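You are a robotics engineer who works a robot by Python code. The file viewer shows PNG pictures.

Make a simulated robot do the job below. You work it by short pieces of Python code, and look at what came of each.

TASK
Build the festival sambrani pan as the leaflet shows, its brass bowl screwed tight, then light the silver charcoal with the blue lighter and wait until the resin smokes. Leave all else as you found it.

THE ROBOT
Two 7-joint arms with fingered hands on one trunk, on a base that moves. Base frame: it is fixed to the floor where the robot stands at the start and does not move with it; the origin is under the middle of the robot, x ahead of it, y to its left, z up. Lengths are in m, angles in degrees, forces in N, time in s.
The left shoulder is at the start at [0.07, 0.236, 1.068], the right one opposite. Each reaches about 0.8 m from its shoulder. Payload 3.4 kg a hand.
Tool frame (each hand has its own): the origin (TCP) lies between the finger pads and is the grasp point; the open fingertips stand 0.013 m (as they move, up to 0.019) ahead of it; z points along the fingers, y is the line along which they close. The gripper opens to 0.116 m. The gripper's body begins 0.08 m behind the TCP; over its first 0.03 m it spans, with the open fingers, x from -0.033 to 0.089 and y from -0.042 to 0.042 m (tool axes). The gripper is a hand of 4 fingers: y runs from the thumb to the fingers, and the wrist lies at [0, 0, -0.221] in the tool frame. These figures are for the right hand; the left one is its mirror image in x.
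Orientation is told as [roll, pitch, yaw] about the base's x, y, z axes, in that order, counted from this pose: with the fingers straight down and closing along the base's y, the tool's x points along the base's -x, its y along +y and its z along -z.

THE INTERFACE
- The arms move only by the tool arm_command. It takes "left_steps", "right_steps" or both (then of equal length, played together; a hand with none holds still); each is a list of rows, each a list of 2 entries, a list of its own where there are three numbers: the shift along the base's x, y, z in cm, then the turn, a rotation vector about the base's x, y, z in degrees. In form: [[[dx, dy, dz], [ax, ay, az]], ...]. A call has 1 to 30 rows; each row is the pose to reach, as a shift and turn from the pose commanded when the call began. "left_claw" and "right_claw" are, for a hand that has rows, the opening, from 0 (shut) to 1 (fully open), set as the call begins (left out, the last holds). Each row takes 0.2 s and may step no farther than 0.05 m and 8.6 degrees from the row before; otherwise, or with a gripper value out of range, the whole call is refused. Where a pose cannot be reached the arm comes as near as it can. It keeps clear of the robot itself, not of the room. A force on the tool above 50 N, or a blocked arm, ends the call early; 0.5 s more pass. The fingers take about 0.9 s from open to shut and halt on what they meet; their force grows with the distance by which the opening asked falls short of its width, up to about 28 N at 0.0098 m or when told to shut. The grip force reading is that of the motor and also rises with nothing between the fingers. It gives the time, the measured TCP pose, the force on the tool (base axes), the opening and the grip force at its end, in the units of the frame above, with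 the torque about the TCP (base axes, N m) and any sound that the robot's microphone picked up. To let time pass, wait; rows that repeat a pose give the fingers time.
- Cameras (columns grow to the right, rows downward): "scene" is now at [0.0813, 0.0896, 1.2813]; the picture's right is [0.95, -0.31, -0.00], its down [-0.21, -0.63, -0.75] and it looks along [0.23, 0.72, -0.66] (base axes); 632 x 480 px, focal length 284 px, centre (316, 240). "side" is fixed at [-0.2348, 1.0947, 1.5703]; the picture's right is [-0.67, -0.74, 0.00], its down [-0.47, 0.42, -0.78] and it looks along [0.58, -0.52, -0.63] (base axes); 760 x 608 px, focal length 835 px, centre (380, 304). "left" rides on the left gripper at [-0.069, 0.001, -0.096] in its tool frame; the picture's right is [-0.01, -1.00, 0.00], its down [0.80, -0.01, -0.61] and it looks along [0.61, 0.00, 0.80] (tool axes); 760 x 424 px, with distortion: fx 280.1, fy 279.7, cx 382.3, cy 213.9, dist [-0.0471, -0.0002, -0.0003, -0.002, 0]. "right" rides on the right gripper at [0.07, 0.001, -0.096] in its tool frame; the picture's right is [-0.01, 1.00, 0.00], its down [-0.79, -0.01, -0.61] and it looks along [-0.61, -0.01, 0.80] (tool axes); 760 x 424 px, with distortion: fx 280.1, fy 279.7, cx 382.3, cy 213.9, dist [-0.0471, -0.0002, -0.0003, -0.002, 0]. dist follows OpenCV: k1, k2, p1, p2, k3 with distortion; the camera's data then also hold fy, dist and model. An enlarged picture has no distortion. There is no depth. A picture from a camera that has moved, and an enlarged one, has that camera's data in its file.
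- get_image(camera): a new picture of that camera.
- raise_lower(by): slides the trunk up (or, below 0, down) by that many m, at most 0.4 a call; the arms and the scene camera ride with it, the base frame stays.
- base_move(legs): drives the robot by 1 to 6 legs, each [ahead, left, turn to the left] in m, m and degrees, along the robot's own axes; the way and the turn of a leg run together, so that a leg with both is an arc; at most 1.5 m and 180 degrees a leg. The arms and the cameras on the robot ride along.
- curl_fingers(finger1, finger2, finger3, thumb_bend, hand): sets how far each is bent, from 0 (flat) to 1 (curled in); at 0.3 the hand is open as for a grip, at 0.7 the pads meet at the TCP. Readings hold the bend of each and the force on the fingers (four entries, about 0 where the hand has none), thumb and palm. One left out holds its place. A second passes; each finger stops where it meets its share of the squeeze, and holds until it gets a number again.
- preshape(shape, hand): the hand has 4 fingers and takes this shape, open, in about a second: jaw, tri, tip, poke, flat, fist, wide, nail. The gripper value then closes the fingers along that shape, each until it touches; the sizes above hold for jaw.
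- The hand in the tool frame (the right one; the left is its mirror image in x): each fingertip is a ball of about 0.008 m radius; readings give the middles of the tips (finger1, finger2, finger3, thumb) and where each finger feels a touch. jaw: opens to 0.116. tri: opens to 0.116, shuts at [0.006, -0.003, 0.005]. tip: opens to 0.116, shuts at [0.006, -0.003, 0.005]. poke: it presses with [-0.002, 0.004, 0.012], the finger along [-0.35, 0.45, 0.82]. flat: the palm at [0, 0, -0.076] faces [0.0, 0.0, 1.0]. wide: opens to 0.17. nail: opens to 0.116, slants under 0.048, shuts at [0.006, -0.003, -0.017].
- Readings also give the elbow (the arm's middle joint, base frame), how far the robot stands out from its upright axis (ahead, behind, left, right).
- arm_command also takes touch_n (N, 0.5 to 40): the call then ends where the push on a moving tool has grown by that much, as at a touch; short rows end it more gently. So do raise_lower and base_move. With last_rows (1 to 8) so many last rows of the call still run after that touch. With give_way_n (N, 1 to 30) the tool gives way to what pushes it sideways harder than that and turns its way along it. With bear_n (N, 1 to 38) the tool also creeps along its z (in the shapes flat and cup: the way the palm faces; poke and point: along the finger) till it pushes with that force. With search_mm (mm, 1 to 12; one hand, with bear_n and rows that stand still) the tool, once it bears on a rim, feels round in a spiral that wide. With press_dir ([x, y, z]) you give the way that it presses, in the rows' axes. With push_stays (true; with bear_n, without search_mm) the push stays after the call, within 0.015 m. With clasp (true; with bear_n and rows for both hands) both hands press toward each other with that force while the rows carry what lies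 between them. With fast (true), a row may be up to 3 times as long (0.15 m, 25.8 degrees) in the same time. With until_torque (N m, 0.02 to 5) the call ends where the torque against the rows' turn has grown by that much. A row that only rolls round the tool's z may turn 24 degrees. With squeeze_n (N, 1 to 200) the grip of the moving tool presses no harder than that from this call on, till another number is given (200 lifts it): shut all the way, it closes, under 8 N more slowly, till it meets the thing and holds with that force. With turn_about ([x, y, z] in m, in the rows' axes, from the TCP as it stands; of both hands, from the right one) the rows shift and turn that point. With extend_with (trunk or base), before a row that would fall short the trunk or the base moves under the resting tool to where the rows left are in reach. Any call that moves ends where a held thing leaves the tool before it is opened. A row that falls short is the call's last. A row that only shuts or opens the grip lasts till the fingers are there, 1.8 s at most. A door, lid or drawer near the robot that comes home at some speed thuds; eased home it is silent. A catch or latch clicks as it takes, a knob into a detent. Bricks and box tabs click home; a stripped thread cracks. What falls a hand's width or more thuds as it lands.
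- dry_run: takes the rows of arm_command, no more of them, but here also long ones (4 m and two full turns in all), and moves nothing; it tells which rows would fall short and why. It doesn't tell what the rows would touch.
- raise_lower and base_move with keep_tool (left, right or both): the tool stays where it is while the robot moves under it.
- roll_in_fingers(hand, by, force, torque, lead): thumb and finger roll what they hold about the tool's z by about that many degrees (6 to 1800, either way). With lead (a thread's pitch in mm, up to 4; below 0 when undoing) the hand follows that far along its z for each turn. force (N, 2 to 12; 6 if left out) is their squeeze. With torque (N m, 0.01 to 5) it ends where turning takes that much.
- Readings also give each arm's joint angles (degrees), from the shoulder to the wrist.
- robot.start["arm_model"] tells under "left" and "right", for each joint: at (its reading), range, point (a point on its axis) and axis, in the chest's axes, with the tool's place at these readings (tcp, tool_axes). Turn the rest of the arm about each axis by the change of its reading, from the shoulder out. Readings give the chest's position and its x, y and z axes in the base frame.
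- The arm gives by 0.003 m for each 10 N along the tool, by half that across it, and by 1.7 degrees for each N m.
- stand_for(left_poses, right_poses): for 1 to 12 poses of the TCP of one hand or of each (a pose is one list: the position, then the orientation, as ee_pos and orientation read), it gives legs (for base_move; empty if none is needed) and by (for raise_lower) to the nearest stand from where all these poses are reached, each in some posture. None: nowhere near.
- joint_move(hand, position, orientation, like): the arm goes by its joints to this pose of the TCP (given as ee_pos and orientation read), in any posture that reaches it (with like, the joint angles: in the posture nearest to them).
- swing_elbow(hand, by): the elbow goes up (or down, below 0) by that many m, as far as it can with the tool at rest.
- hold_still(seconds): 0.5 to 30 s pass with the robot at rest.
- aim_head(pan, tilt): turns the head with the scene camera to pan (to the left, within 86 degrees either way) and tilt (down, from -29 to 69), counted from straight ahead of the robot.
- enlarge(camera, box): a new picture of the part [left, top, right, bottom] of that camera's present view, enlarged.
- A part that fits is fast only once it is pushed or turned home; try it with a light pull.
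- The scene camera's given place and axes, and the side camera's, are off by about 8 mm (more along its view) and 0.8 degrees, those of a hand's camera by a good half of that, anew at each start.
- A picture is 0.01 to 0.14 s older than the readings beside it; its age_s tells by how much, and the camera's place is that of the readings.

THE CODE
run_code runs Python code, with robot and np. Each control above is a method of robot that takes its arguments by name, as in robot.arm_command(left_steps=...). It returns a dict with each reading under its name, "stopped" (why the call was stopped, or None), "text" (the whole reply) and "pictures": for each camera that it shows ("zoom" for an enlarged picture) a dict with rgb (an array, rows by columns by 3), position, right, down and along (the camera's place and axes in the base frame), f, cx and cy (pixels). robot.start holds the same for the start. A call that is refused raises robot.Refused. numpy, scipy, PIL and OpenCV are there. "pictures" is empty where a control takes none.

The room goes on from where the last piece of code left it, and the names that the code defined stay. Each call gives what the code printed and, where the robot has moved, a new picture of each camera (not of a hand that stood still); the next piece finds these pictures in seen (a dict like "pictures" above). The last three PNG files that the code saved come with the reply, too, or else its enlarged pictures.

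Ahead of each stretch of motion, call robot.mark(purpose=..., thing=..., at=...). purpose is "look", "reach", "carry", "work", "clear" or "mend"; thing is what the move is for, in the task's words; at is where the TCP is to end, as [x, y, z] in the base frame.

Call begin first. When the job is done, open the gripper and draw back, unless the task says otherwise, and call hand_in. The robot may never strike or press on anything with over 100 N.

Request:
begin()

```text
The code runs in /workdir/runs/start0.
time_s: 0.0
left_ee_pos: [0.3419, 0.4553, 0.9254]
left_orientation: [-0.1, 0.1, 0.0]
left_ft_force: [0.9, -0.2, -0.8]
left_torque: [0.01, -0.01, 0.0]
left_gripper_width: 0.116
left_gripper_force: 0.1
left_shape: jaw
left_bend: [0.3, 0.3, 0.3, 0.3]
left_finger forces: [0.1, 0.0, 0.0, 0.0, 0.0, 0.0]
left_fingertips: [[-0.0191, 0.0652, 0.005], [0.0185, 0.0652, 0.0052], [0.0196, -0.0665, 0.0055], [-0.0192, -0.0662, 0.0052]]
left_joint angles: [-23.4, 76.0, 46.3, 115.9, 87.5, -115.4, 107.1]
left_elbow: [0.069, 0.5092, 1.0187]
right_ee_pos: [0.3471, 0.0116, 0.8977]
right_orientation: [-0.1, 0.0, 0.1]
right_ft_force: [-0.2, 0.4, 1.0]
right_torque: [-0.01, 0.01, -0.01]
right_gripper_width: 0.1159
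right_gripper_force: 0.0
right_shape: jaw
right_bend: [0.3, 0.3, 0.3, 0.3]
right_finger forces: [0.0, 0.0, 0.1, 0.0, 0.0, 0.0]
right_fingertips: [[0.019, 0.0667, 0.0054], [-0.0187, 0.0658, 0.0045], [-0.019, -0.0658, 0.0049], [0.0192, -0.0657, 0.0047]]
right_joint angles: [71.9, 11.8, -65.3, 111.3, 79.7, -115.2, 3.2]
right_elbow: [0.3332, -0.2704, 0.9965]
trunk travel left (down, up): [-0.575, 0.365]
robot x, y, heading: [-0.0004, 0.0002, 0.1]
stands out: [0.438, 0.263, 0.571, 0.33]
chest position: [0.0023, 0.0017, 1.0689]
chest axes: [[1.0, 0.0, -0.002], [0.0, 1.0, -0.0016], [0.002, 0.0016, 1.0]]
head pan, tilt: [71.8, 41.1]
at 0 s; pictures: scene, right, left, side
```

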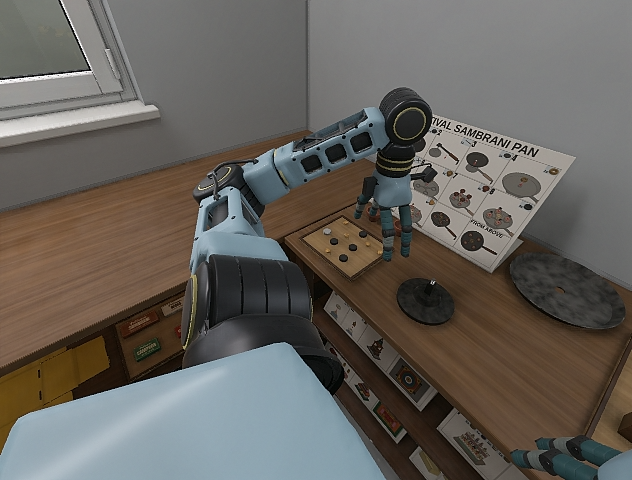

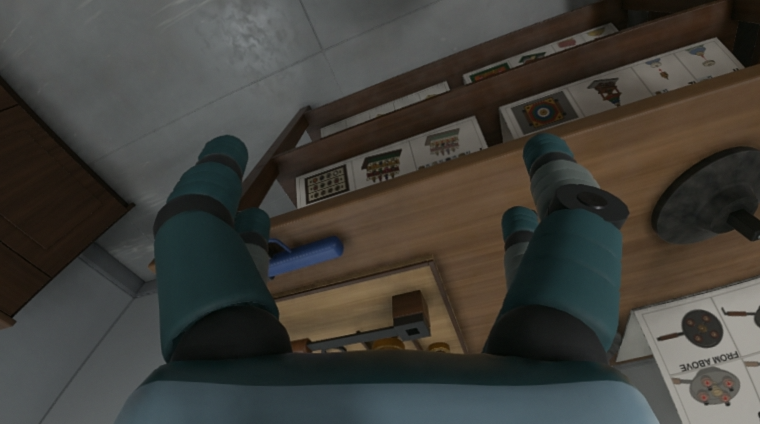

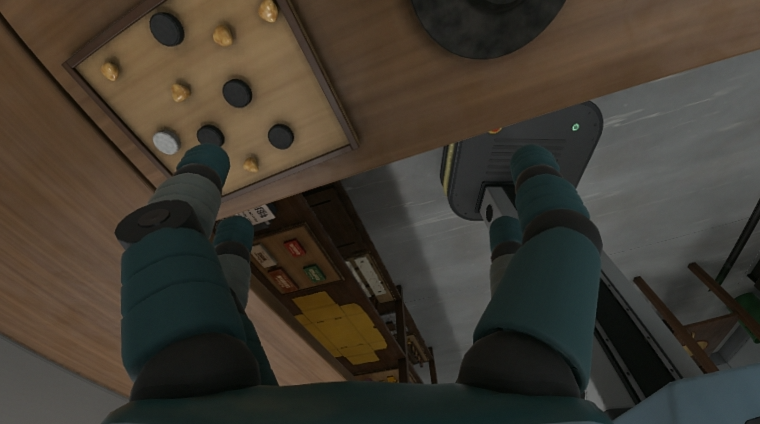

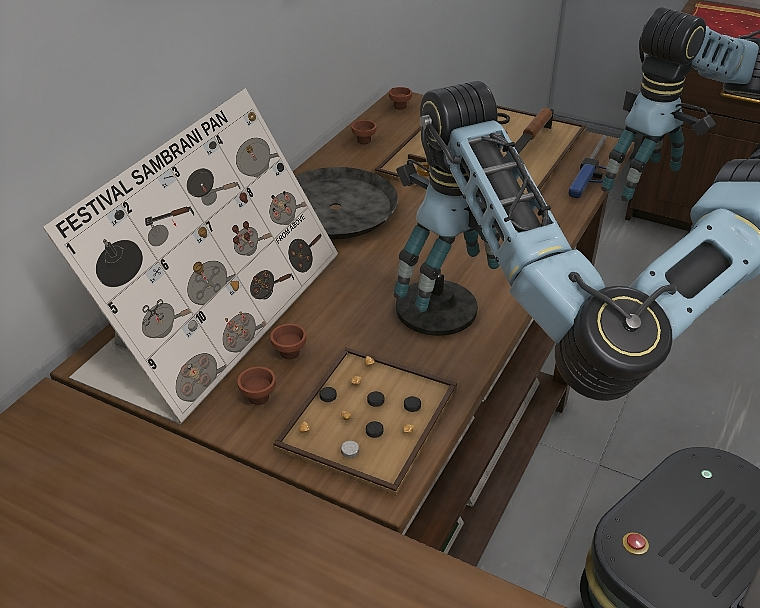

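```python
from PIL import Image
import cv2, json
print(robot.start.keys())
def save(p,name,scale=1):
    im=Image.fromarray(p['rgb'])
    if scale!=1: im=im.resize((int(im.width*scale),int(im.height*scale)),Image.LANCZOS)
    im.save(name)
def zoom(cam,box,name=None):
    r=robot.enlarge(camera=cam,box=box)
    p=r['pictures']['zoom']
    if name: save(p,name)
    return p
z1=zoom('side',[40,80,350,430],'z1.png')
z2=zoom('scene',[380,100,590,280],'z2.png')
print(z1['rgb'].shape,{k:v for k,v in z1.items() if k!='rgb'})
print(robot.start['arm_model'])
```

```text
dict_keys(['stopped', 'text', 'time_s', 'left_ee_pos', 'left_orientation', 'left_ft_force', 'left_torque', 'left_gripper_width', 'left_gripper_force', 'left_shape', 'left_bend', 'left_finger forces', 'left_fingertips', 'left_joint angles', 'left_elbow', 'right_ee_pos', 'right_orientation', 'right_ft_force', 'right_torque', 'right_gripper_width', 'right_gripper_force', 'right_shape', 'right_bend', 'right_finger forces', 'right_fingertips', 'right_joint angles', 'right_elbow', 'trunk travel left (down, up)', 'robot x, y, heading', 'stands out', 'chest position', 'chest axes', 'head pan, tilt', 'pictures', 'arm_model'])
(608, 760, 3) {'position': array([-0.2348,  1.0947,  1.5703]), 'right': array([-0.6683, -0.7439,  0.    ]), 'down': array([-0.4676,  0.4202, -0.7777]), 'along': array([ 0.5785, -0.5198, -0.6287]), 'f': 1450.9, 'cx': 660.1, 'cy': 389.1, 'age_s': 0.045}
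{'left': {'at': [-23.38, 76.0, 46.3, 115.86, 87.5, -115.39, 107.1], 'range': [[-66.0, 170.0], [-23.0, 147.0], [-147.0, 147.0], [2.0, 144.0], [-164.0, 164.0], [-115.0, 115.0], [-172.0, 172.0]], 'point': [[0.0678, 0.1674, 0.0005], [0.0678, 0.2343, 0.0006], [0.06, 0.314, -0.0175], [0.0678, 0.5048, -0.0491], [0.1605, 0.5061, -0.0083], [0.3384, 0.4511, 0.0807], [0.3386, 0.4513, 0.0257]], 'axis': [[0.0, -1.0, -0.0016], [0.9187, 0.0007, -0.3949], [0.0955, -0.9707, 0.2206], [0.3994, -0.1656, -0.9017], [-0.8622, 0.2666, -0.4309], [-0.294, -0.9558, -0.0031], [-0.003, -0.0023, 1.0]], 'slides': [False, False, False, False, False, False, False], 'tcp': [0.3391, 0.4516, -0.1408], 'tool_axes': [[-1.0, -0.0001, -0.003], [-0.0001, 1.0, 0.0023], [0.003, 0.0023, -1.0]]}, 'right': {'at': [71.89, 11.85, -65.34, 111.31, 79.68, -115.22, 3.18], 'range': [[-66.0, 170.0], [-23.0, 147.0], [-147.0, 147.0], [2.0, 144.0], [-164.0, 164.0], [-115.0, 115.0], [-172.0, 172.0]], 'point': [[0.0678, -0.1709, -0.0001], [0.0678, -0.2378, -0.0002], [0.1442, -0.2546, -0.025], [0.3312, -0.2684, -0.0732], [0.3541, -0.1769, -0.0362], [0.3432, 0.0093, 0.052], [0.3434, 0.0094, -0.003]], 'axis': [[0.0, -1.0, -0.0016], [-0.3088, 0.0016, -0.9511], [0.9309, -0.2048, -0.3026], [0.1992, -0.4099, 0.8901], [-0.0528, 0.9025, 0.4274], [0.9984, 0.0566, 0.0039], [0.0039, 0.0017, -1.0]], 'slides': [False, False, False, False, False, False, False], 'tcp': [0.3441, 0.0097, -0.1694], 'tool_axes': [[-1.0, -0.0011, -0.0039], [-0.0011, 1.0, 0.0017], [0.0039, 0.0017, -1.0]]}}
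at 0 s; pictures: z1.png, z2.png
```

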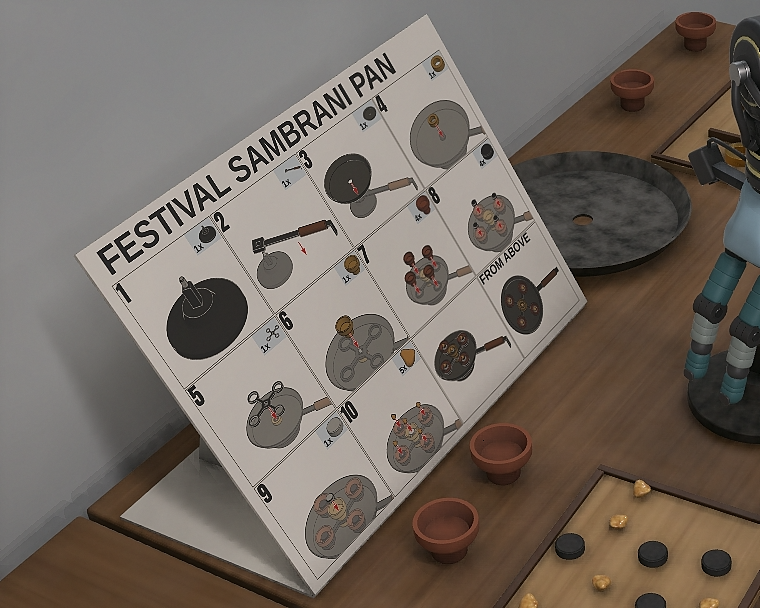

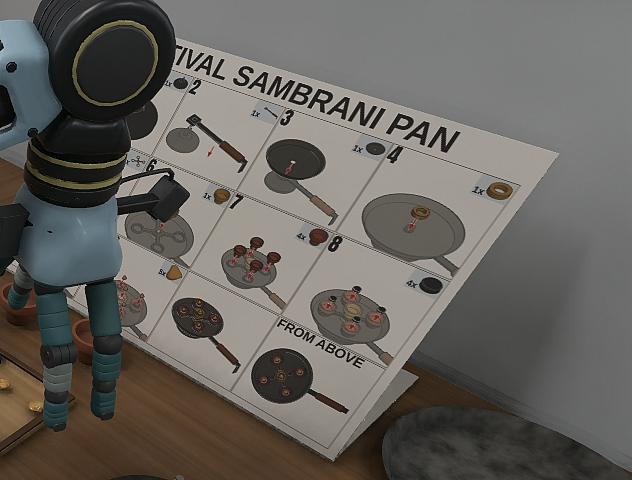

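```python
zoom('side',[55,190,200,306],'z1.png')
zoom('side',[160,100,305,216],'z2.png')
zoom('side',[95,245,240,361],'z3.png')
```

```text
at 0 s; pictures: z1.png, z2.png, z3.png
```

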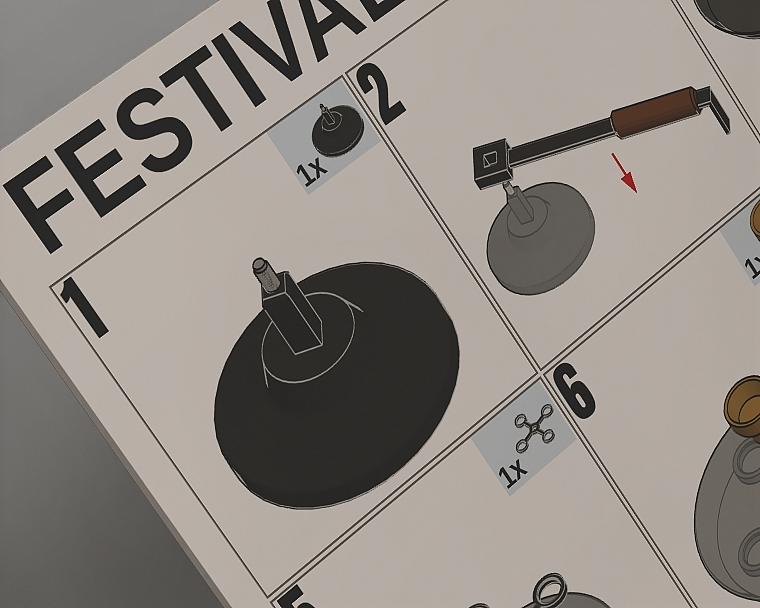

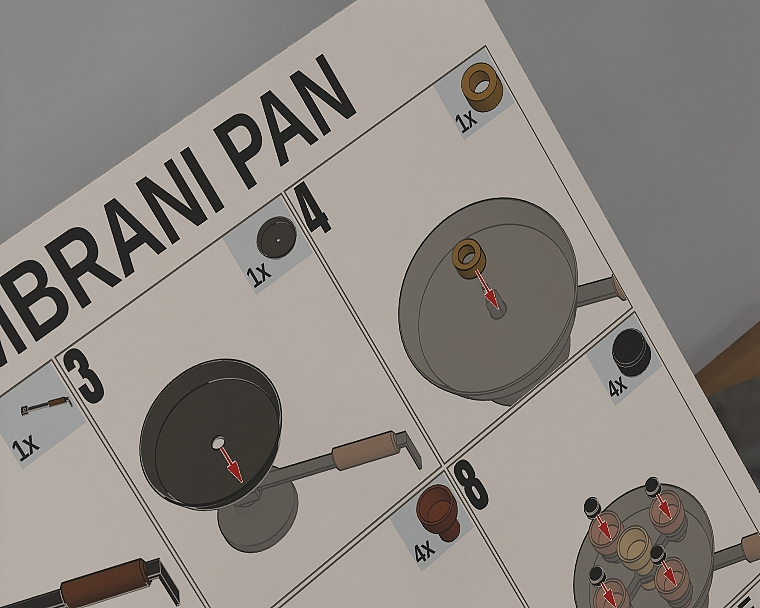

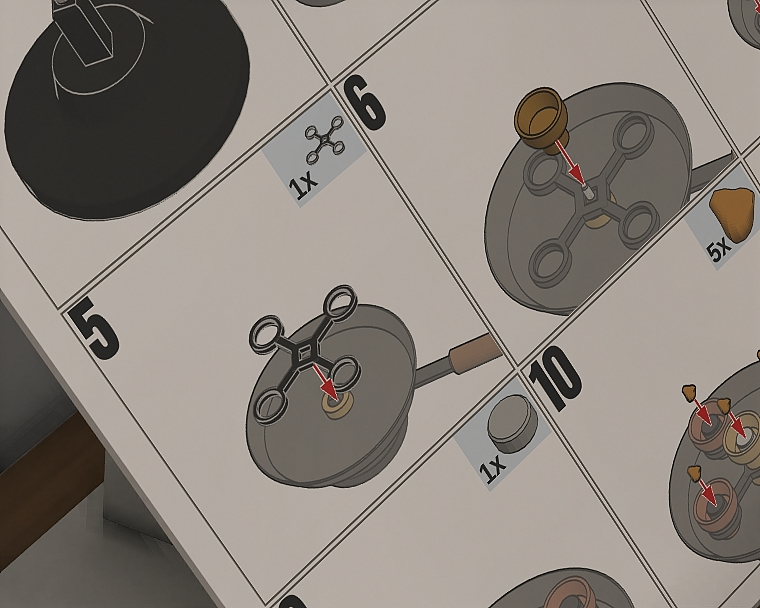

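```python
zoom('side',[140,300,285,416],'z1.png')
zoom('side',[205,170,340,278],'z2.png')
zoom('side',[210,215,340,319],'z3.png')
```

```text
at 0 s; pictures: z1.png, z2.png, z3.png
```

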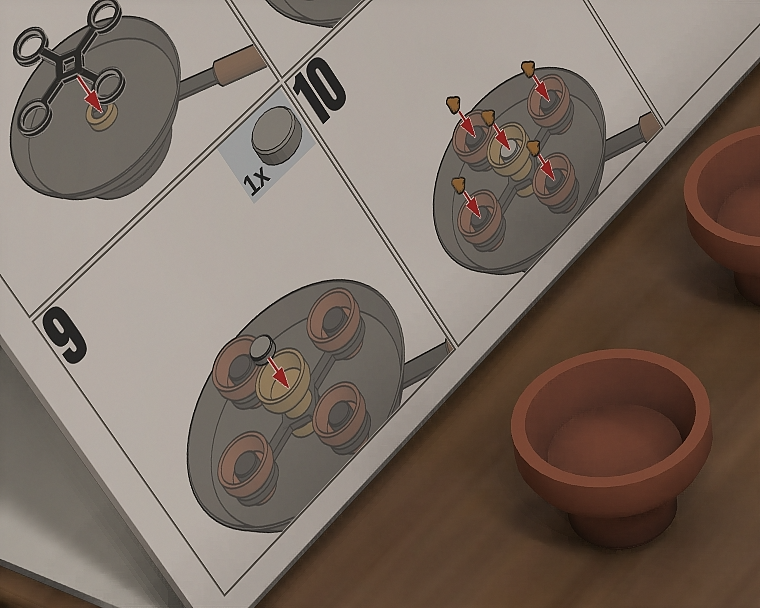

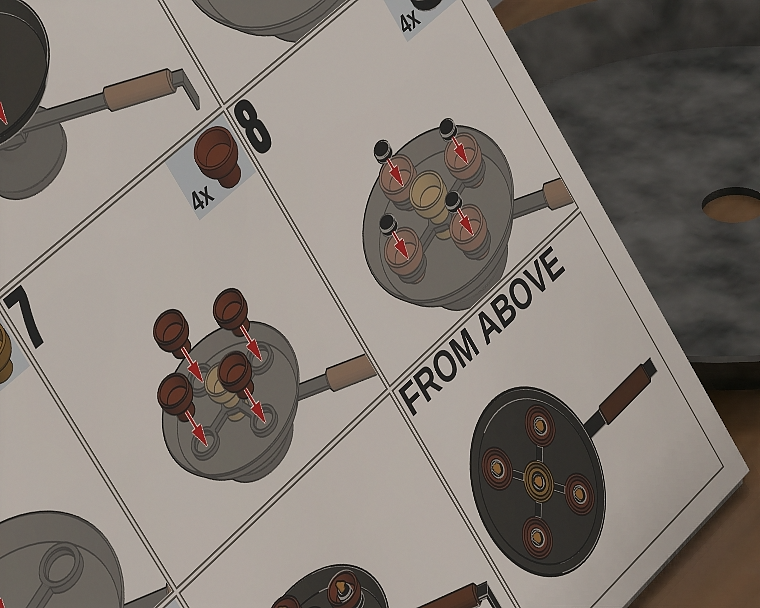

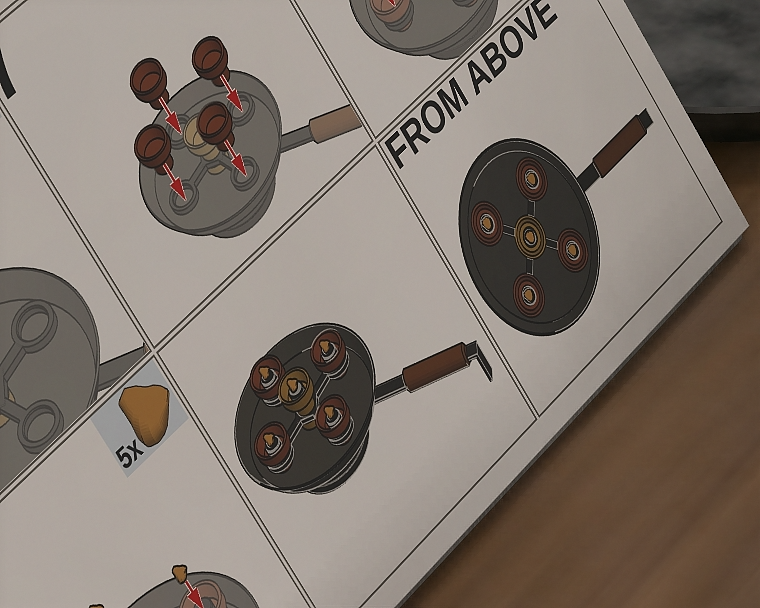

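```python
zoom('side',[340,70,630,260],'z1.png')
zoom('side',[375,260,495,350],'z2.png')
zoom('side',[220,310,470,500],'z3.png')
```

```text
at 0 s; pictures: z1.png, z2.png, z3.png
```

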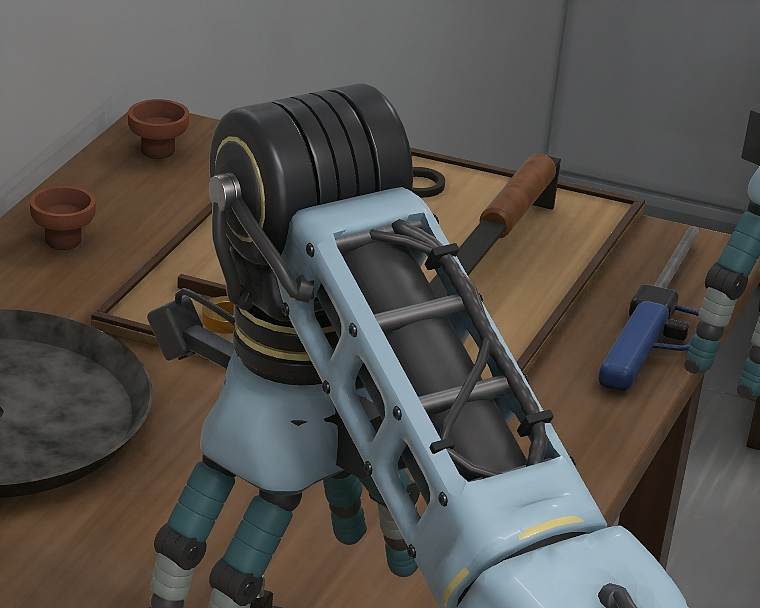

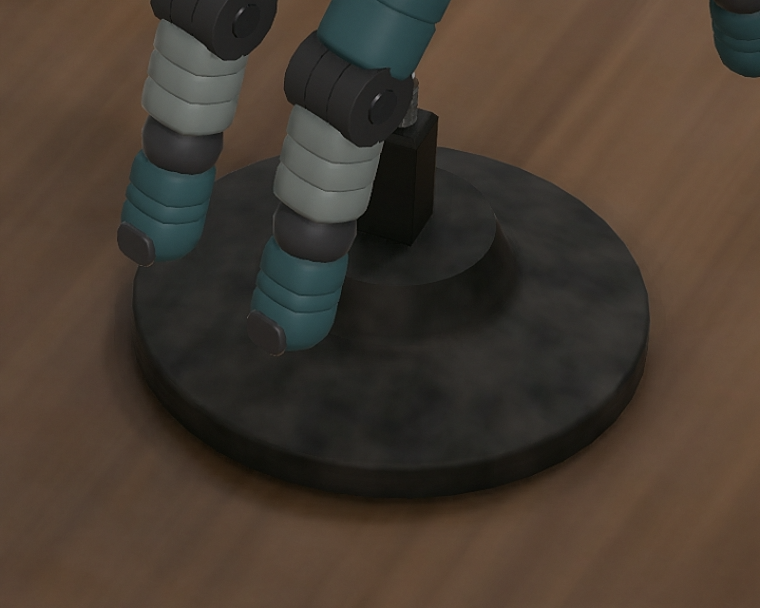

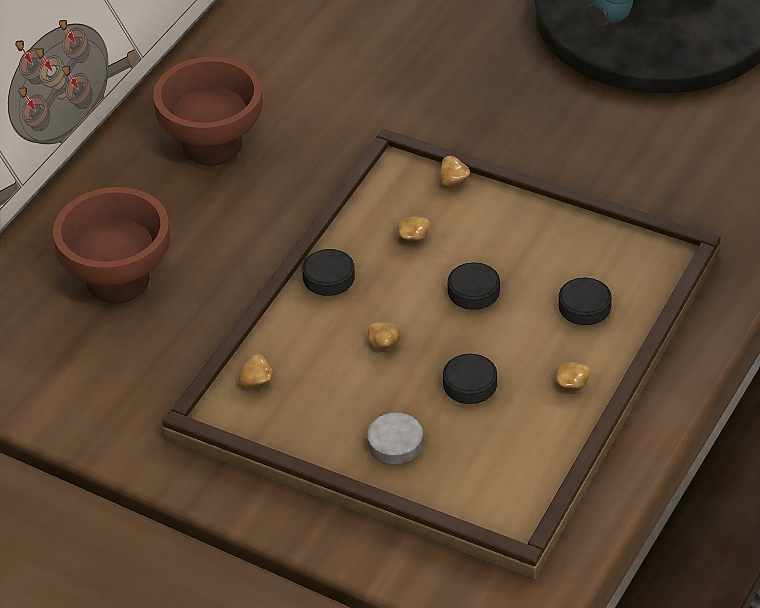

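```python
S0=dict(robot.start['pictures'])
robot.mark(purpose='look',thing='tray with the pan parts and the blue lighter',at=[0.3471,0.0116,0.8977])
r=robot.aim_head(pan=12,tilt=45)
print(r['text'])
```

```text
time_s: 1.7
left_ee_pos: [0.3416, 0.4556, 0.9255]
left_orientation: [-0.1, 0.1, 0.0]
left_ft_force: [-0.1, -0.4, 0.6]
left_torque: [0.02, -0.01, 0.01]
left_gripper_width: 0.116
left_gripper_force: 0.1
left_shape: jaw
left_bend: [0.3, 0.3, 0.3, 0.3]
left_finger forces: [0.1, 0.1, 0.1, 0.0, 0.1, 0.0]
left_fingertips: [[-0.0191, 0.0652, 0.005], [0.0185, 0.0652, 0.0052], [0.0196, -0.0665, 0.0055], [-0.0192, -0.0662, 0.0052]]
left_joint angles: [-23.4, 76.0, 46.3, 115.8, 87.5, -115.5, 107.0]
left_elbow: [0.069, 0.5092, 1.0187]
right_ee_pos: [0.3475, 0.0115, 0.8978]
right_orientation: [-0.2, 0.1, 0.1]
right_ft_force: [0.8, 0.9, 0.3]
right_torque: [0.01, -0.01, 0.03]
right_gripper_width: 0.1159
right_gripper_force: 0.1
right_shape: jaw
right_bend: [0.3, 0.3, 0.3, 0.3]
right_finger forces: [0.0, 0.0, 0.1, 0.1, 0.0, 0.0]
right_fingertips: [[0.019, 0.0667, 0.0054], [-0.0187, 0.0658, 0.0045], [-0.019, -0.0658, 0.0049], [0.0192, -0.0657, 0.0047]]
right_joint angles: [71.9, 11.8, -65.3, 111.2, 79.7, -115.3, 3.1]
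right_elbow: [0.3332, -0.2704, 0.9965]
trunk travel left (down, up): [-0.575, 0.365]
robot x, y, heading: [-0.0004, 0.0002, 0.1]
stands out: [0.438, 0.263, 0.571, 0.33]
chest position: [0.0023, 0.0016, 1.0689]
chest axes: [[1.0, 0.0, -0.0021], [0.0, 1.0, -0.0016], [0.0021, 0.0016, 1.0]]
head pan, tilt: [12.0, 44.9]
at 2 s; pictures: scene, side
```

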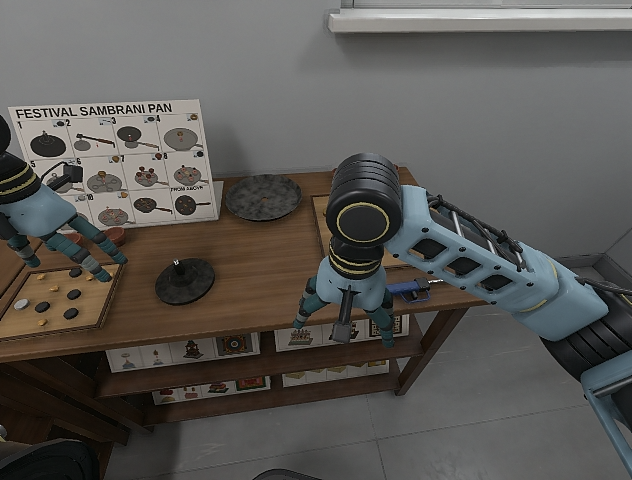

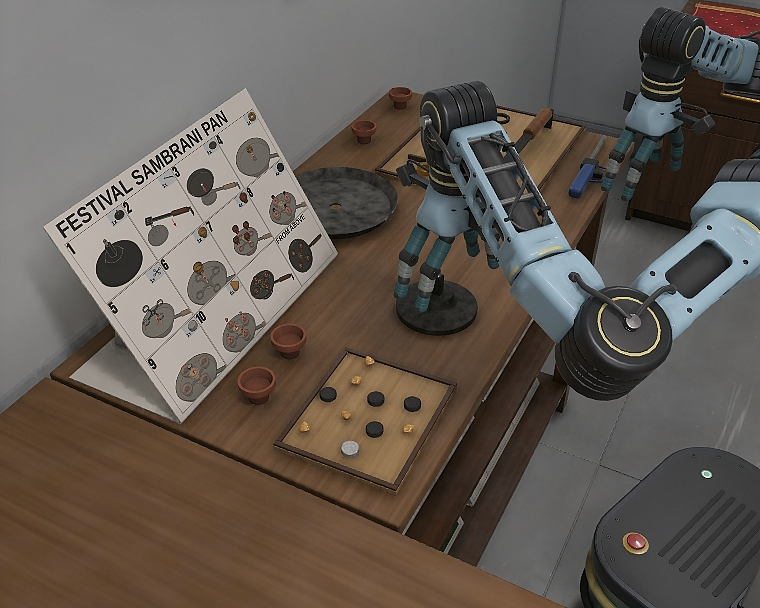

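```python
S1=dict(seen)
def ray(p,u,v):
    if 'dist' in p and p.get('dist') is not None:
        K=np.array([[p['f'],0,p['cx']],[0,p.get('fy',p['f']),p['cy']],[0,0,1.]])
        x,y=cv2.undistortPoints(np.array([[[u,v]]],float),K,np.array(p['dist'],float))[0,0]
    else:
        x,y=(u-p['cx'])/p['f'],(v-p['cy'])/p['f']
    d=np.array(p['along'])+x*np.array(p['right'])+y*np.array(p['down'])
    return np.array(p['position'],float),d/np.linalg.norm(d)
def onz(p,u,v,z):
    o,d=ray(p,u,v); return o+d*(z-o[2])/d[2]
def tri(*obs):
    A=np.zeros((3,3));b=np.zeros(3);R=[]
    for p,u,v in obs:
        o,d=ray(p,u,v);M=np.eye(3)-np.outer(d,d);A+=M;b+=M@o;R.append((o,M))
    x=np.linalg.solve(A,b)
    return x,[round(float(np.linalg.norm(M@(x-o)))*1000,1) for o,M in R]
def proj(p,X):
    X=np.atleast_2d(np.array(X,float))-np.array(p['position'])
    c=np.stack([X@p['right'],X@p['down'],X@p['along']],1)
    if 'dist' in p and p.get('dist') is not None:
        K=np.array([[p['f'],0,p['cx']],[0,p.get('fy',p['f']),p['cy']],[0,0,1.]])
        return cv2.projectPoints(c,np.zeros(3),np.zeros(3),K,np.array(p['dist'],float))[0][:,0]
    return np.stack([p['cx']+p['f']*c[:,0]/c[:,2],p['cy']+p['f']*c[:,1]/c[:,2]],1)
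np.set_printoptions(precision=4,suppress=True)
for k,p in S0.items(): print(k,{a:b for a,b in p.items() if a!='rgb'})
zr=zoom('right',[250,200,490,380],'z1.png')
zs=zoom('scene',[130,230,240,320],'z2.png')
zl=zoom('left',[40,0,380,230],'z3.png')
print(tri((S0['side'],350,447),(S0['left'],165,141),(S0['scene'],327,231),(S1['scene'],21,304)))
print(tri((S0['side'],412,402),(S0['left'],281,135),(S0['scene'],343,257),(S1['scene'],71,312)))
print(tri((S0['side'],328,393),(S0['left'],167,28),(S0['scene'],363,233),(S1['scene'],76,271)))
```

```text
scene {'position': array([0.0813, 0.0896, 1.2813]), 'right': array([ 0.9502, -0.3116, -0.0014]), 'down': array([-0.2063, -0.6257, -0.7523]), 'along': array([ 0.2335,  0.7151, -0.6589]), 'f': 283.7, 'cx': 316.0, 'cy': 240.0, 'age_s': 0.021}
right {'position': array([0.2782, 0.0139, 0.9937]), 'right': array([ 0.0075,  1.    , -0.0016]), 'down': array([ 0.7948, -0.005 ,  0.6068]), 'along': array([ 0.6068, -0.0058, -0.7948]), 'f': 280.1, 'cx': 382.3, 'cy': 213.9, 'fy': 279.7, 'dist': array([-0.0471, -0.0002, -0.0003, -0.002 ,  0.    ]), 'model': 'radial', 'age_s': 0.025}
left {'position': array([0.4125, 0.456 , 1.0197]), 'right': array([ 0.0106, -1.    ,  0.0019]), 'down': array([-0.7939, -0.0073,  0.608 ]), 'along': array([-0.608 , -0.0078, -0.7939]), 'f': 280.1, 'cx': 382.3, 'cy': 213.9, 'fy': 279.7, 'dist': array([-0.0471, -0.0002, -0.0003, -0.002 ,  0.    ]), 'model': 'radial', 'age_s': 0.042}
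side {'position': array([-0.2348,  1.0947,  1.5703]), 'right': array([-0.6683, -0.7439,  0.    ]), 'down': array([-0.4676,  0.4202, -0.7777]), 'along': array([ 0.5785, -0.5198, -0.6287]), 'f': 835.2, 'cx': 380.0, 'cy': 304.0, 'age_s': 0.045}
(array([0.3094, 0.6584, 0.7803]), [2.3, 3.7, 9.7, 10.8])
(array([0.3142, 0.5478, 0.7806]), [2.5, 3.8, 11.4, 11.4])
(array([0.401 , 0.6178, 0.7809]), [2.5, 3.8, 10.3, 12.9])
at 2 s; pictures: z1.png, z2.png, z3.png
```

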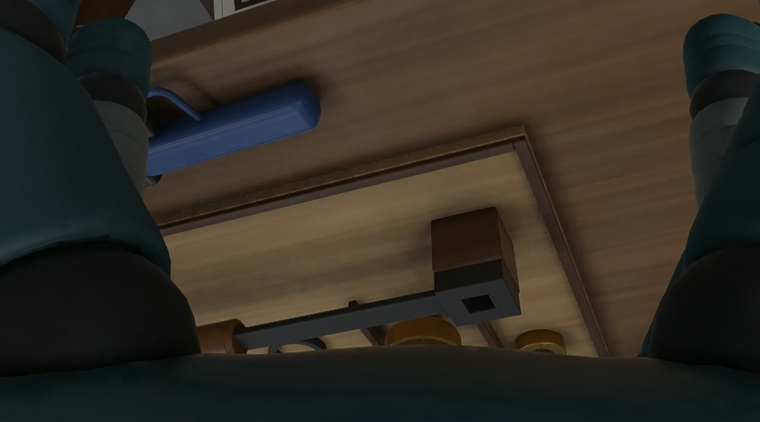

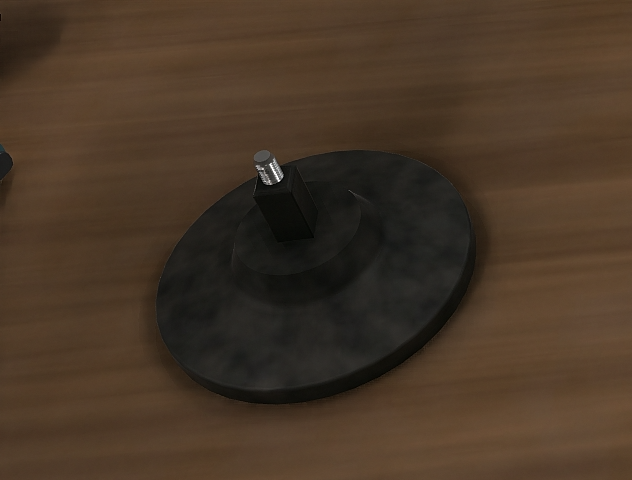

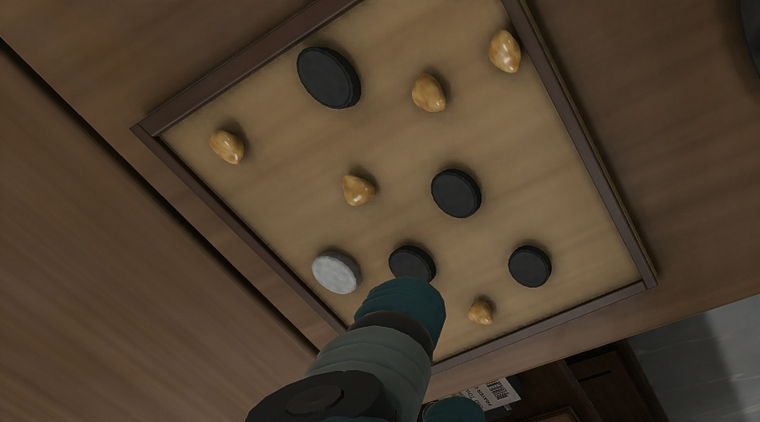

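```python
def ortho(p,z,x0,x1,y0,y1,res):
    xs=np.arange(x1,x0,-res);ys=np.arange(y1,y0,-res)
    X,Y=np.meshgrid(xs,ys,indexing='ij')
    P=np.stack([X.ravel(),Y.ravel(),np.full(X.size,z)],1)
    D=P-np.array(p['position']);c=np.stack([D@p['right'],D@p['down'],D@p['along']],1)
    x=c[:,0]/c[:,2];y=c[:,1]/c[:,2];bad=c[:,2]<0.01
    if p.get('dist') is not None:
        k1,k2,p1,p2,k3=p['dist'];r2=x*x+y*y;bad|=r2>4
        q=1+k1*r2+k2*r2*r2
        x,y=x*q+2*p1*x*y+p2*(r2+2*x*x),y*q+p1*(r2+2*y*y)+2*p2*x*y
    u=p['cx']+p['f']*x;v=p['cy']+p.get('fy',p['f'])*y;u[bad]=-10
    return cv2.remap(np.ascontiguousarray(p['rgb']),u.reshape(X.shape).astype(np.float32),v.reshape(X.shape).astype(np.float32),cv2.INTER_CUBIC)
def grid(im,x0,x1,y0,y1,res,step):
    im=im.copy()
    for x in np.arange(np.ceil(x0/step)*step,x1,step):
        r=int(round((x1-x)/res));cv2.line(im,(0,r),(8,r),(255,255,0),1);cv2.putText(im,'%.3f'%x,(10,r+4),0,0.35,(255,255,0),1)
        for y in np.arange(np.ceil(y0/step)*step,y1,step):
            c=int(round((y1-y)/res));cv2.circle(im,(c,r),1,(0,255,255),-1)
    for y in np.arange(np.ceil(y0/step)*step,y1,step):
        c=int(round((y1-y)/res));cv2.putText(im,'%.3f'%y,(c-15,12),0,0.35,(255,255,0),1)
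    return im
B=(0.15,1.05,-0.45,0.95,0.00125)
Image.fromarray(grid(ortho(S0['side'],0.77,*B),*B,0.1)).save('z1.png')
Image.fromarray(grid(ortho(S1['scene'],0.77,*B),*B,0.1)).save('z2.png')
Image.fromarray(grid(ortho(S0['right'],0.77,*B),*B,0.1)).save('z3.png')
```

```text
at 2 s; pictures: z1.png, z2.png, z3.png
```

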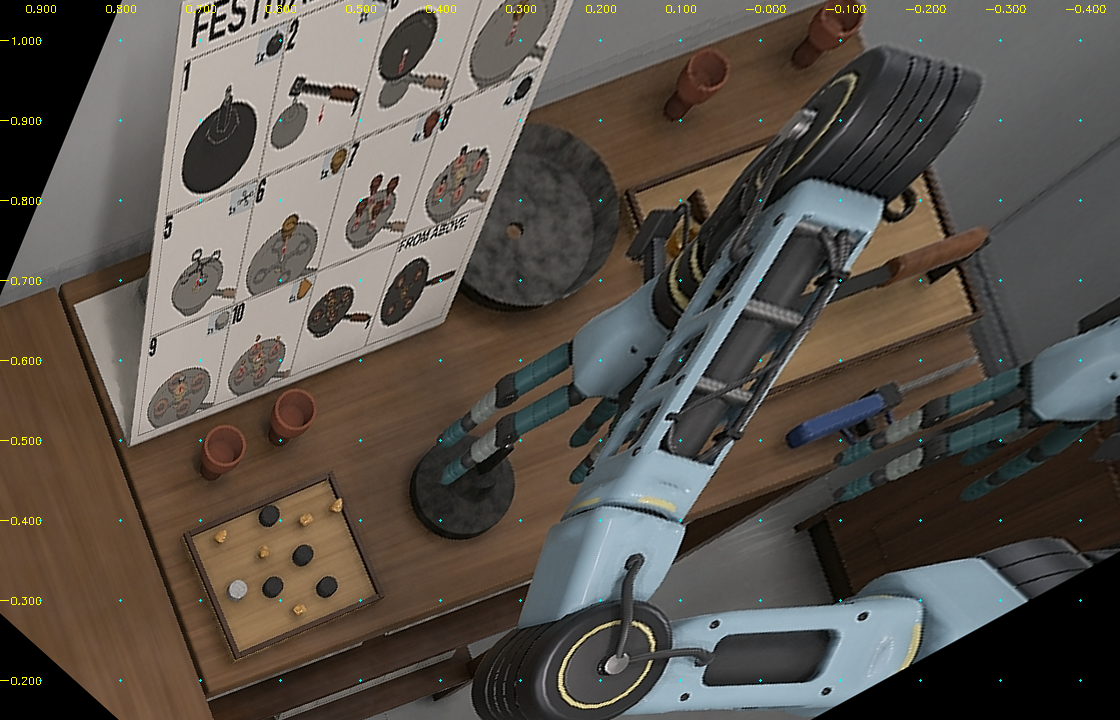

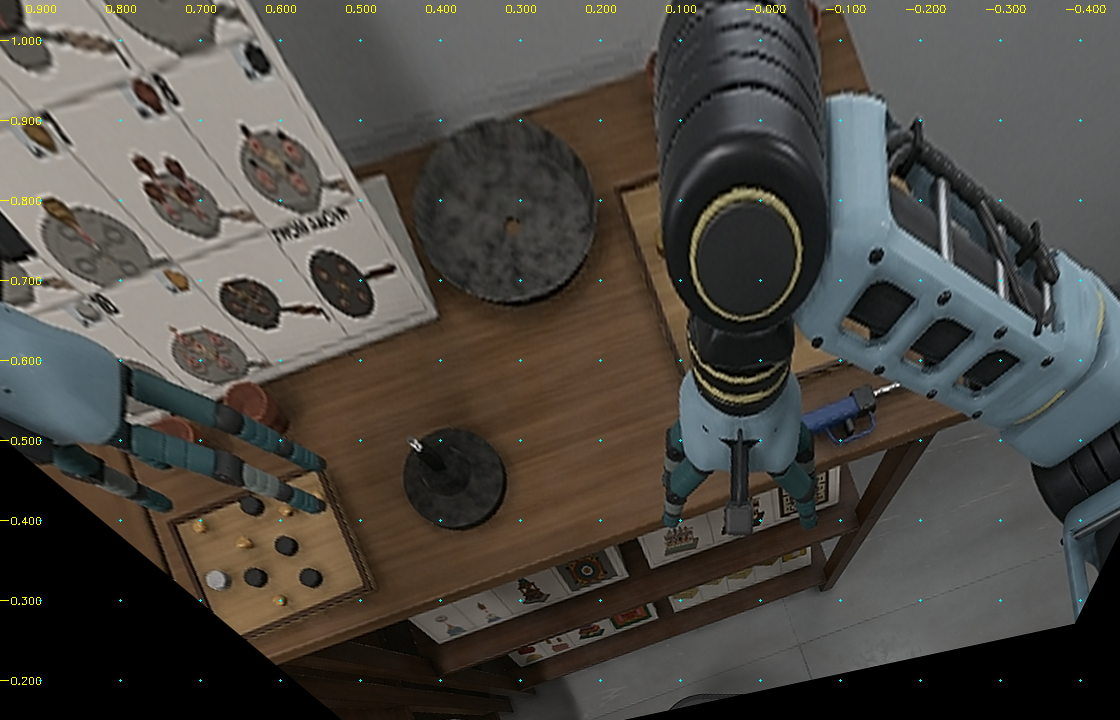

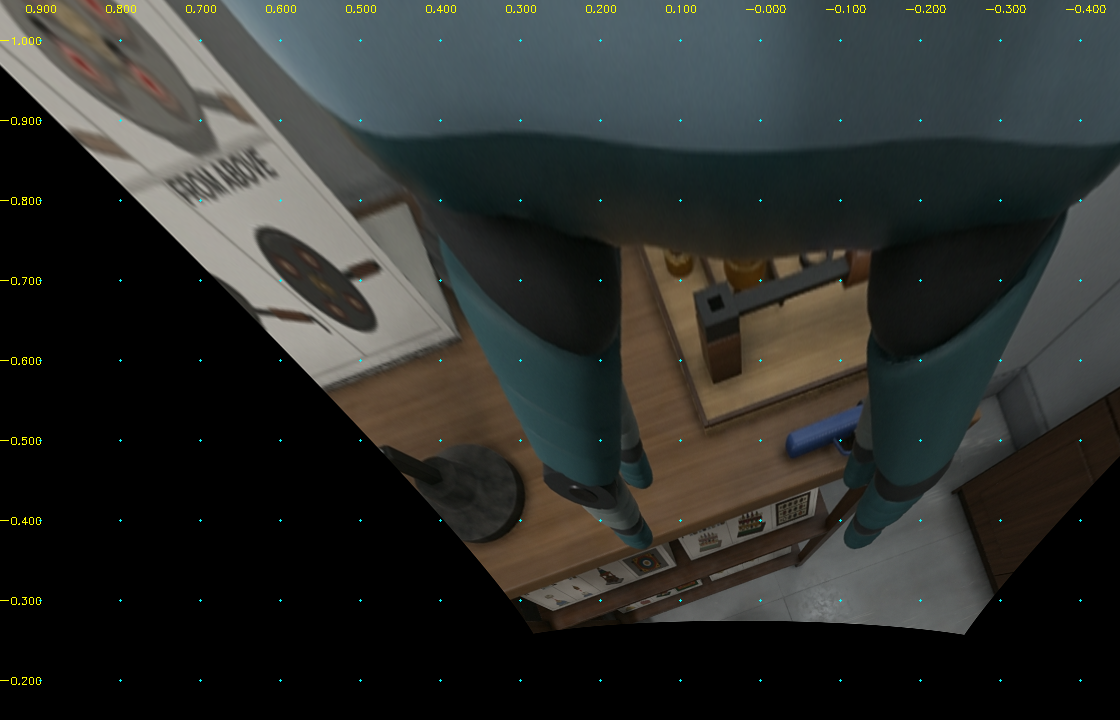

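```python
print(tri((S0['side'],707,474),(S0['left'],575,127)))
for uv in [(690,449),(655,465),(620,500),(590,540),(582,575),(760,455)]: print(uv,onz(S0['side'],*uv,0.28))
print('shelf corner',tri((S0['right'],308,107),(S1['scene'],400,393)))
print('shelf 2',tri((S0['right'],277,157),(S1['scene'],421,353)))
print('table edge',[onz(S0['side'],*uv,0.765) for uv in [(403,532),(607,190),(617,138),(51,375),(396,86)]])
zoom('side',[400,300,760,608],'z1.png')
zoom('scene',[0,300,480,480],'z2.png')
zoom('right',[130,0,760,300],'z3.png')
```

```text
(array([ 0.1383, -0.1144,  0.2473]), [8.0, 8.0])
(690, 449) [ 0.1863 -0.1267  0.28  ]
(655, 465) [ 0.2098 -0.0384  0.28  ]
(620, 500) [0.2054 0.0847 0.28  ]
(590, 540) [0.1885 0.2003 0.28  ]
(582, 575) [0.1535 0.2696 0.28  ]
(760, 455) [ 0.0837 -0.2174  0.28  ]
shelf corner (array([ 0.5069, -0.1941,  0.2148]), [3.6, 3.6])
shelf 2 (array([ 0.5207, -0.1936,  0.4998]), [4.8, 4.8])
table edge [array([0.1793, 0.6872, 0.765 ]), array([ 0.4752, -0.1063,  0.765 ]), array([ 0.5835, -0.2886,  0.765 ]), array([0.6947, 0.8733, 0.765 ]), array([ 1.0662, -0.123 ,  0.765 ])]
at 2 s; pictures: z1.png, z2.png, z3.png
```

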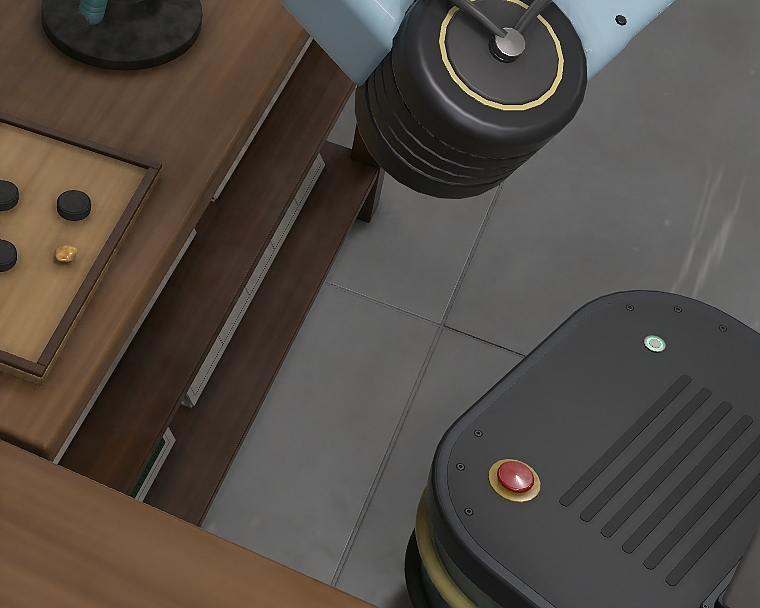

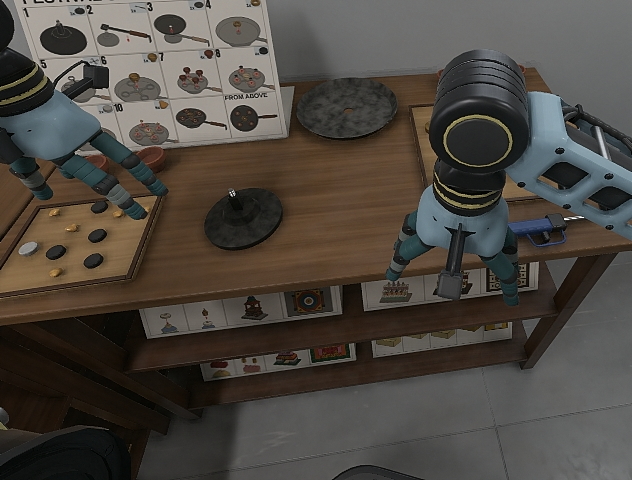

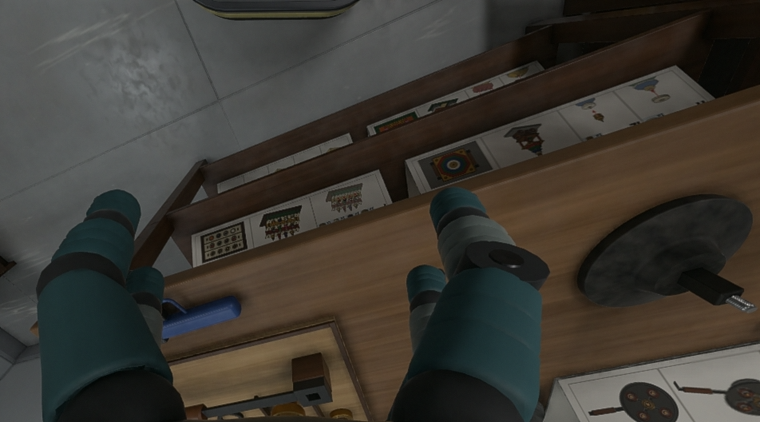

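```python
from scipy.spatial.transform import Rotation as Rot
from scipy.optimize import least_squares
TH=np.radians(20.45)
N=np.array([np.cos(TH),np.sin(TH),0]);T=np.array([-np.sin(TH),np.cos(TH),0]);Z=np.array([0,0,1.])
def W(u,v,z): return u*N+v*T+z*Z
def U(P): P=np.array(P);return np.array([P@N,P@T,P[2]])
R0=np.diag([-1.,1,-1])
def Rm(rpy): return Rot.from_euler('xyz',rpy,degrees=True).as_matrix()@R0
def rpy(R): return Rot.from_matrix(R@R0.T).as_euler('xyz',degrees=True)
def Rz(a): return Rot.from_euler('z',a,degrees=True).as_matrix()
def Rax(ax,a): return Rot.from_rotvec(np.array(ax,float)/np.linalg.norm(ax)*np.radians(a)).as_matrix()
AM=robot.start['arm_model']
def fk(h,q,full=False):
    m=AM[h];R=np.eye(3);t=np.zeros(3);pts=[]
    for i in range(7):
        a=np.array(m['axis'][i]);p=np.array(m['point'][i])
        pts.append(R@p+t)
        Ri=Rax(a,q[i]-m['at'][i]);t=R@(p-Ri@p)+t;R=R@Ri
    P=R@np.array(m['tcp'])+t;Rt=R@np.array(m['tool_axes']).T
    return (P,Rt,pts) if full else (P,Rt)
for h in ['left','right']:
    q=list(AM[h]['at']);
    for e in [2,10,20,30,50]:
        q[3]=e;P,Rt,pts=fk(h,q,True);print(h,e,np.linalg.norm(pts[5]-pts[1]))
for z in [0.03,0.1,0.2,0.25]: print(z,onz(S0['right'],320,13,z))
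print('cabinet',U(onz(S0['right'],132,207,0)),U(onz(S0['right'],10,322,0)),U(onz(S0['side'],628,222,0)))
for uv in [(364,141),(400,107)]: print(U(onz(S0['side'],*uv,0.765)))
print(robot.stand_for(right_poses=[[W(0.895,-0.379,0.8).tolist(),[0,-45,20]],[W(0.546,0.2,0.86).tolist(),[0,0,40]]]))
```

```text
left 2 0.5779812978837068
left 10 0.5798733943322714
left 20 0.5782765159681645
left 30 0.5722904275163624
left 50 0.5473677258517546
right 2 0.577959332265335
right 10 0.5798496195278999
right 20 0.5782506152106713
right 30 0.5722625662871536
right 50 0.5473364941638958
0.03 [ 0.2927 -0.1641  0.03  ]
0.1 [ 0.2916 -0.1512  0.1   ]
0.2 [ 0.2901 -0.1327  0.2   ]
0.25 [ 0.2894 -0.1235  0.25  ]
cabinet [ 0.533  -1.4057  0.    ] [ 0.9415 -3.3295  0.    ] [ 0.5205 -1.3983  0.    ]
[ 0.8957 -0.2245  0.765 ]
[ 0.9002 -0.3964  0.765 ]
Traceback (most recent call last):
  File "code9", line 28, in <module>
    print(robot.stand_for(right_poses=[[W(0.895,-0.379,0.8).tolist(),[0,-45,20]],[W(0.546,0.2,0.86).tolist(),[0,0,40]]]))
          ~~~~~~~~~~~~~~~^^^^^^^^^^^^^^^^^^^^^^^^^^^^^^^^^^^^^^^^^^^^^^^^^^^^^^^^^^^^^^^^^^^^^^^^^^^^^^^^^^^^^^^^^^^^^^^
Refused: a pose must be a list of 6 entries
at 2 s; pictures: none, as the robot has not moved
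```

```python
def pose(u,v,z,o): return [float(a) for a in W(u,v,z)]+[float(a) for a in o]
for P in [[pose(0.895,-0.39,0.8,[0,-45,20])],[pose(0.57,-0.25,0.82,[0,0,110]),pose(0.546,0.11,0.86,[0,0,110])],[pose(0.57,-0.25,0.82,[0,0,-70]),pose(0.546,0.11,0.86,[0,0,-70])],[pose(0.7,-0.15,0.78,[0,0,20]),pose(0.546,0.2,0.86,[0,0,40])]]:
    print(robot.stand_for(right_poses=P)['text'])
print(Rm([0,-45,0]))
im=S0['right']['rgb'][0:60,200:440]
Image.fromarray(im).resize((960,240),Image.LANCZOS).save('z1.png')
```

```text
legs: [[0.15, 0.0, 0.0], [0.0, 0.0, 60.0]]
by: 0.0
legs: [[0.075, 0.15, 0.0], [0.0, 0.0, 15.0]]
by: 0.0
legs: [[0.075, 0.15, 0.0], [0.0, 0.0, 15.0]]
by: 0.0
legs: [[0.075, 0.225, 0.0], [0.0, 0.0, 30.0]]
by: 0.0
[[-0.7071  0.      0.7071]
 [ 0.      1.      0.    ]
 [-0.7071  0.     -0.7071]]
at 2 s; pictures: scene, side, z1.png
```

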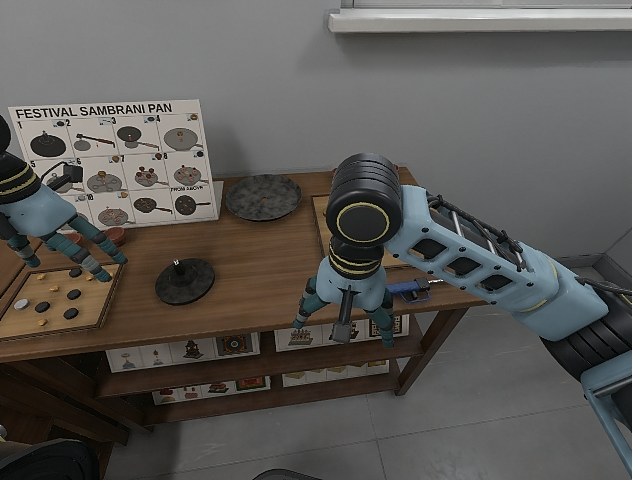

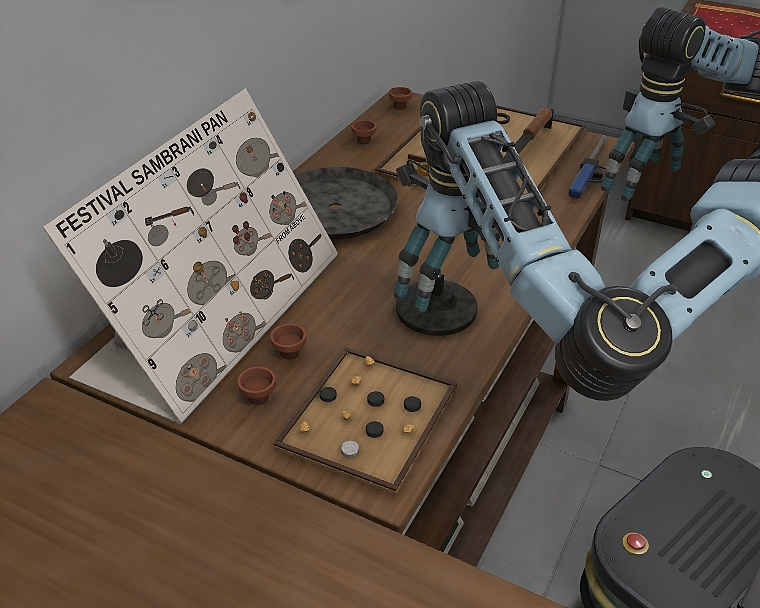

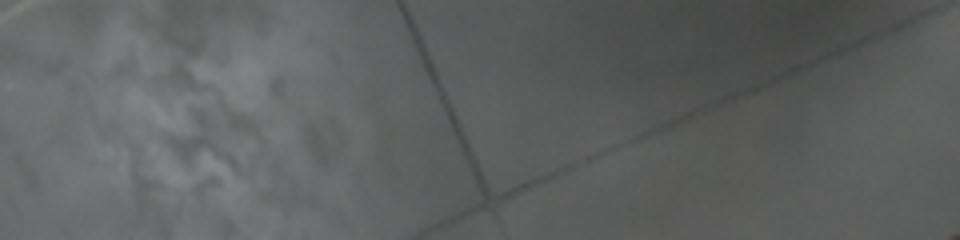

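```python
p=zoom('right',[130,0,760,300])
for z in [0.03,0.1,0.2,0.25]: print(z,onz(p,275,18,z),onz(p,196,2,z),onz(p,357,1,z))
p=zoom('left',[400,70,680,260],'z1.png')
print({k:v for k,v in p.items() if k!='rgb'})
for uv in [(690,449),(655,465),(620,500),(590,540),(582,575),(760,455)]: print(uv,onz(S0['side'],*uv,0.247))
for uv in [(590,101),(445,150),(441,180),(452,212),(603,125)]: print(uv,onz(S0['left'],*uv,0.24))
```

```text
0.03 [ 0.2126 -0.0034  0.03  ] [ 0.1817 -0.1956  0.03  ] [0.1829 0.1967 0.03  ]
0.1 [ 0.2174 -0.0022  0.1   ] [ 0.1887 -0.1804  0.1   ] [0.1899 0.1835 0.1   ]
0.2 [ 0.2243 -0.0004  0.2   ] [ 0.1988 -0.1587  0.2   ] [0.1998 0.1645 0.2   ]
0.25 [0.2277 0.0005 0.25  ] [ 0.2038 -0.1478  0.25  ] [0.2048 0.155  0.25  ]
{'position': array([0.4124, 0.4564, 1.0197]), 'right': array([ 0.0106, -1.    ,  0.003 ]), 'down': array([-0.7933, -0.0067,  0.6088]), 'along': array([-0.6088, -0.0087, -0.7933]), 'f': 571.0, 'cx': 29.8, 'cy': 320.1, 'age_s': 0.035}
(690, 449) [ 0.1971 -0.158   0.247 ]
(655, 465) [ 0.2212 -0.0673  0.247 ]
(620, 500) [0.2166 0.0589 0.247 ]
(590, 540) [0.1993 0.1774 0.247 ]
(582, 575) [0.1634 0.2485 0.247 ]
(760, 455) [ 0.0918 -0.2509  0.247 ]
(590, 101) [ 0.2143 -0.1232  0.24  ]
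(445, 150) [0.0589 0.2626 0.24  ]
(441, 180) [-0.0452  0.2606  0.24  ]
(452, 212) [-0.174   0.2041  0.24  ]
(603, 125) [ 0.1484 -0.1938  0.24  ]
at 2 s; pictures: z1.png
```

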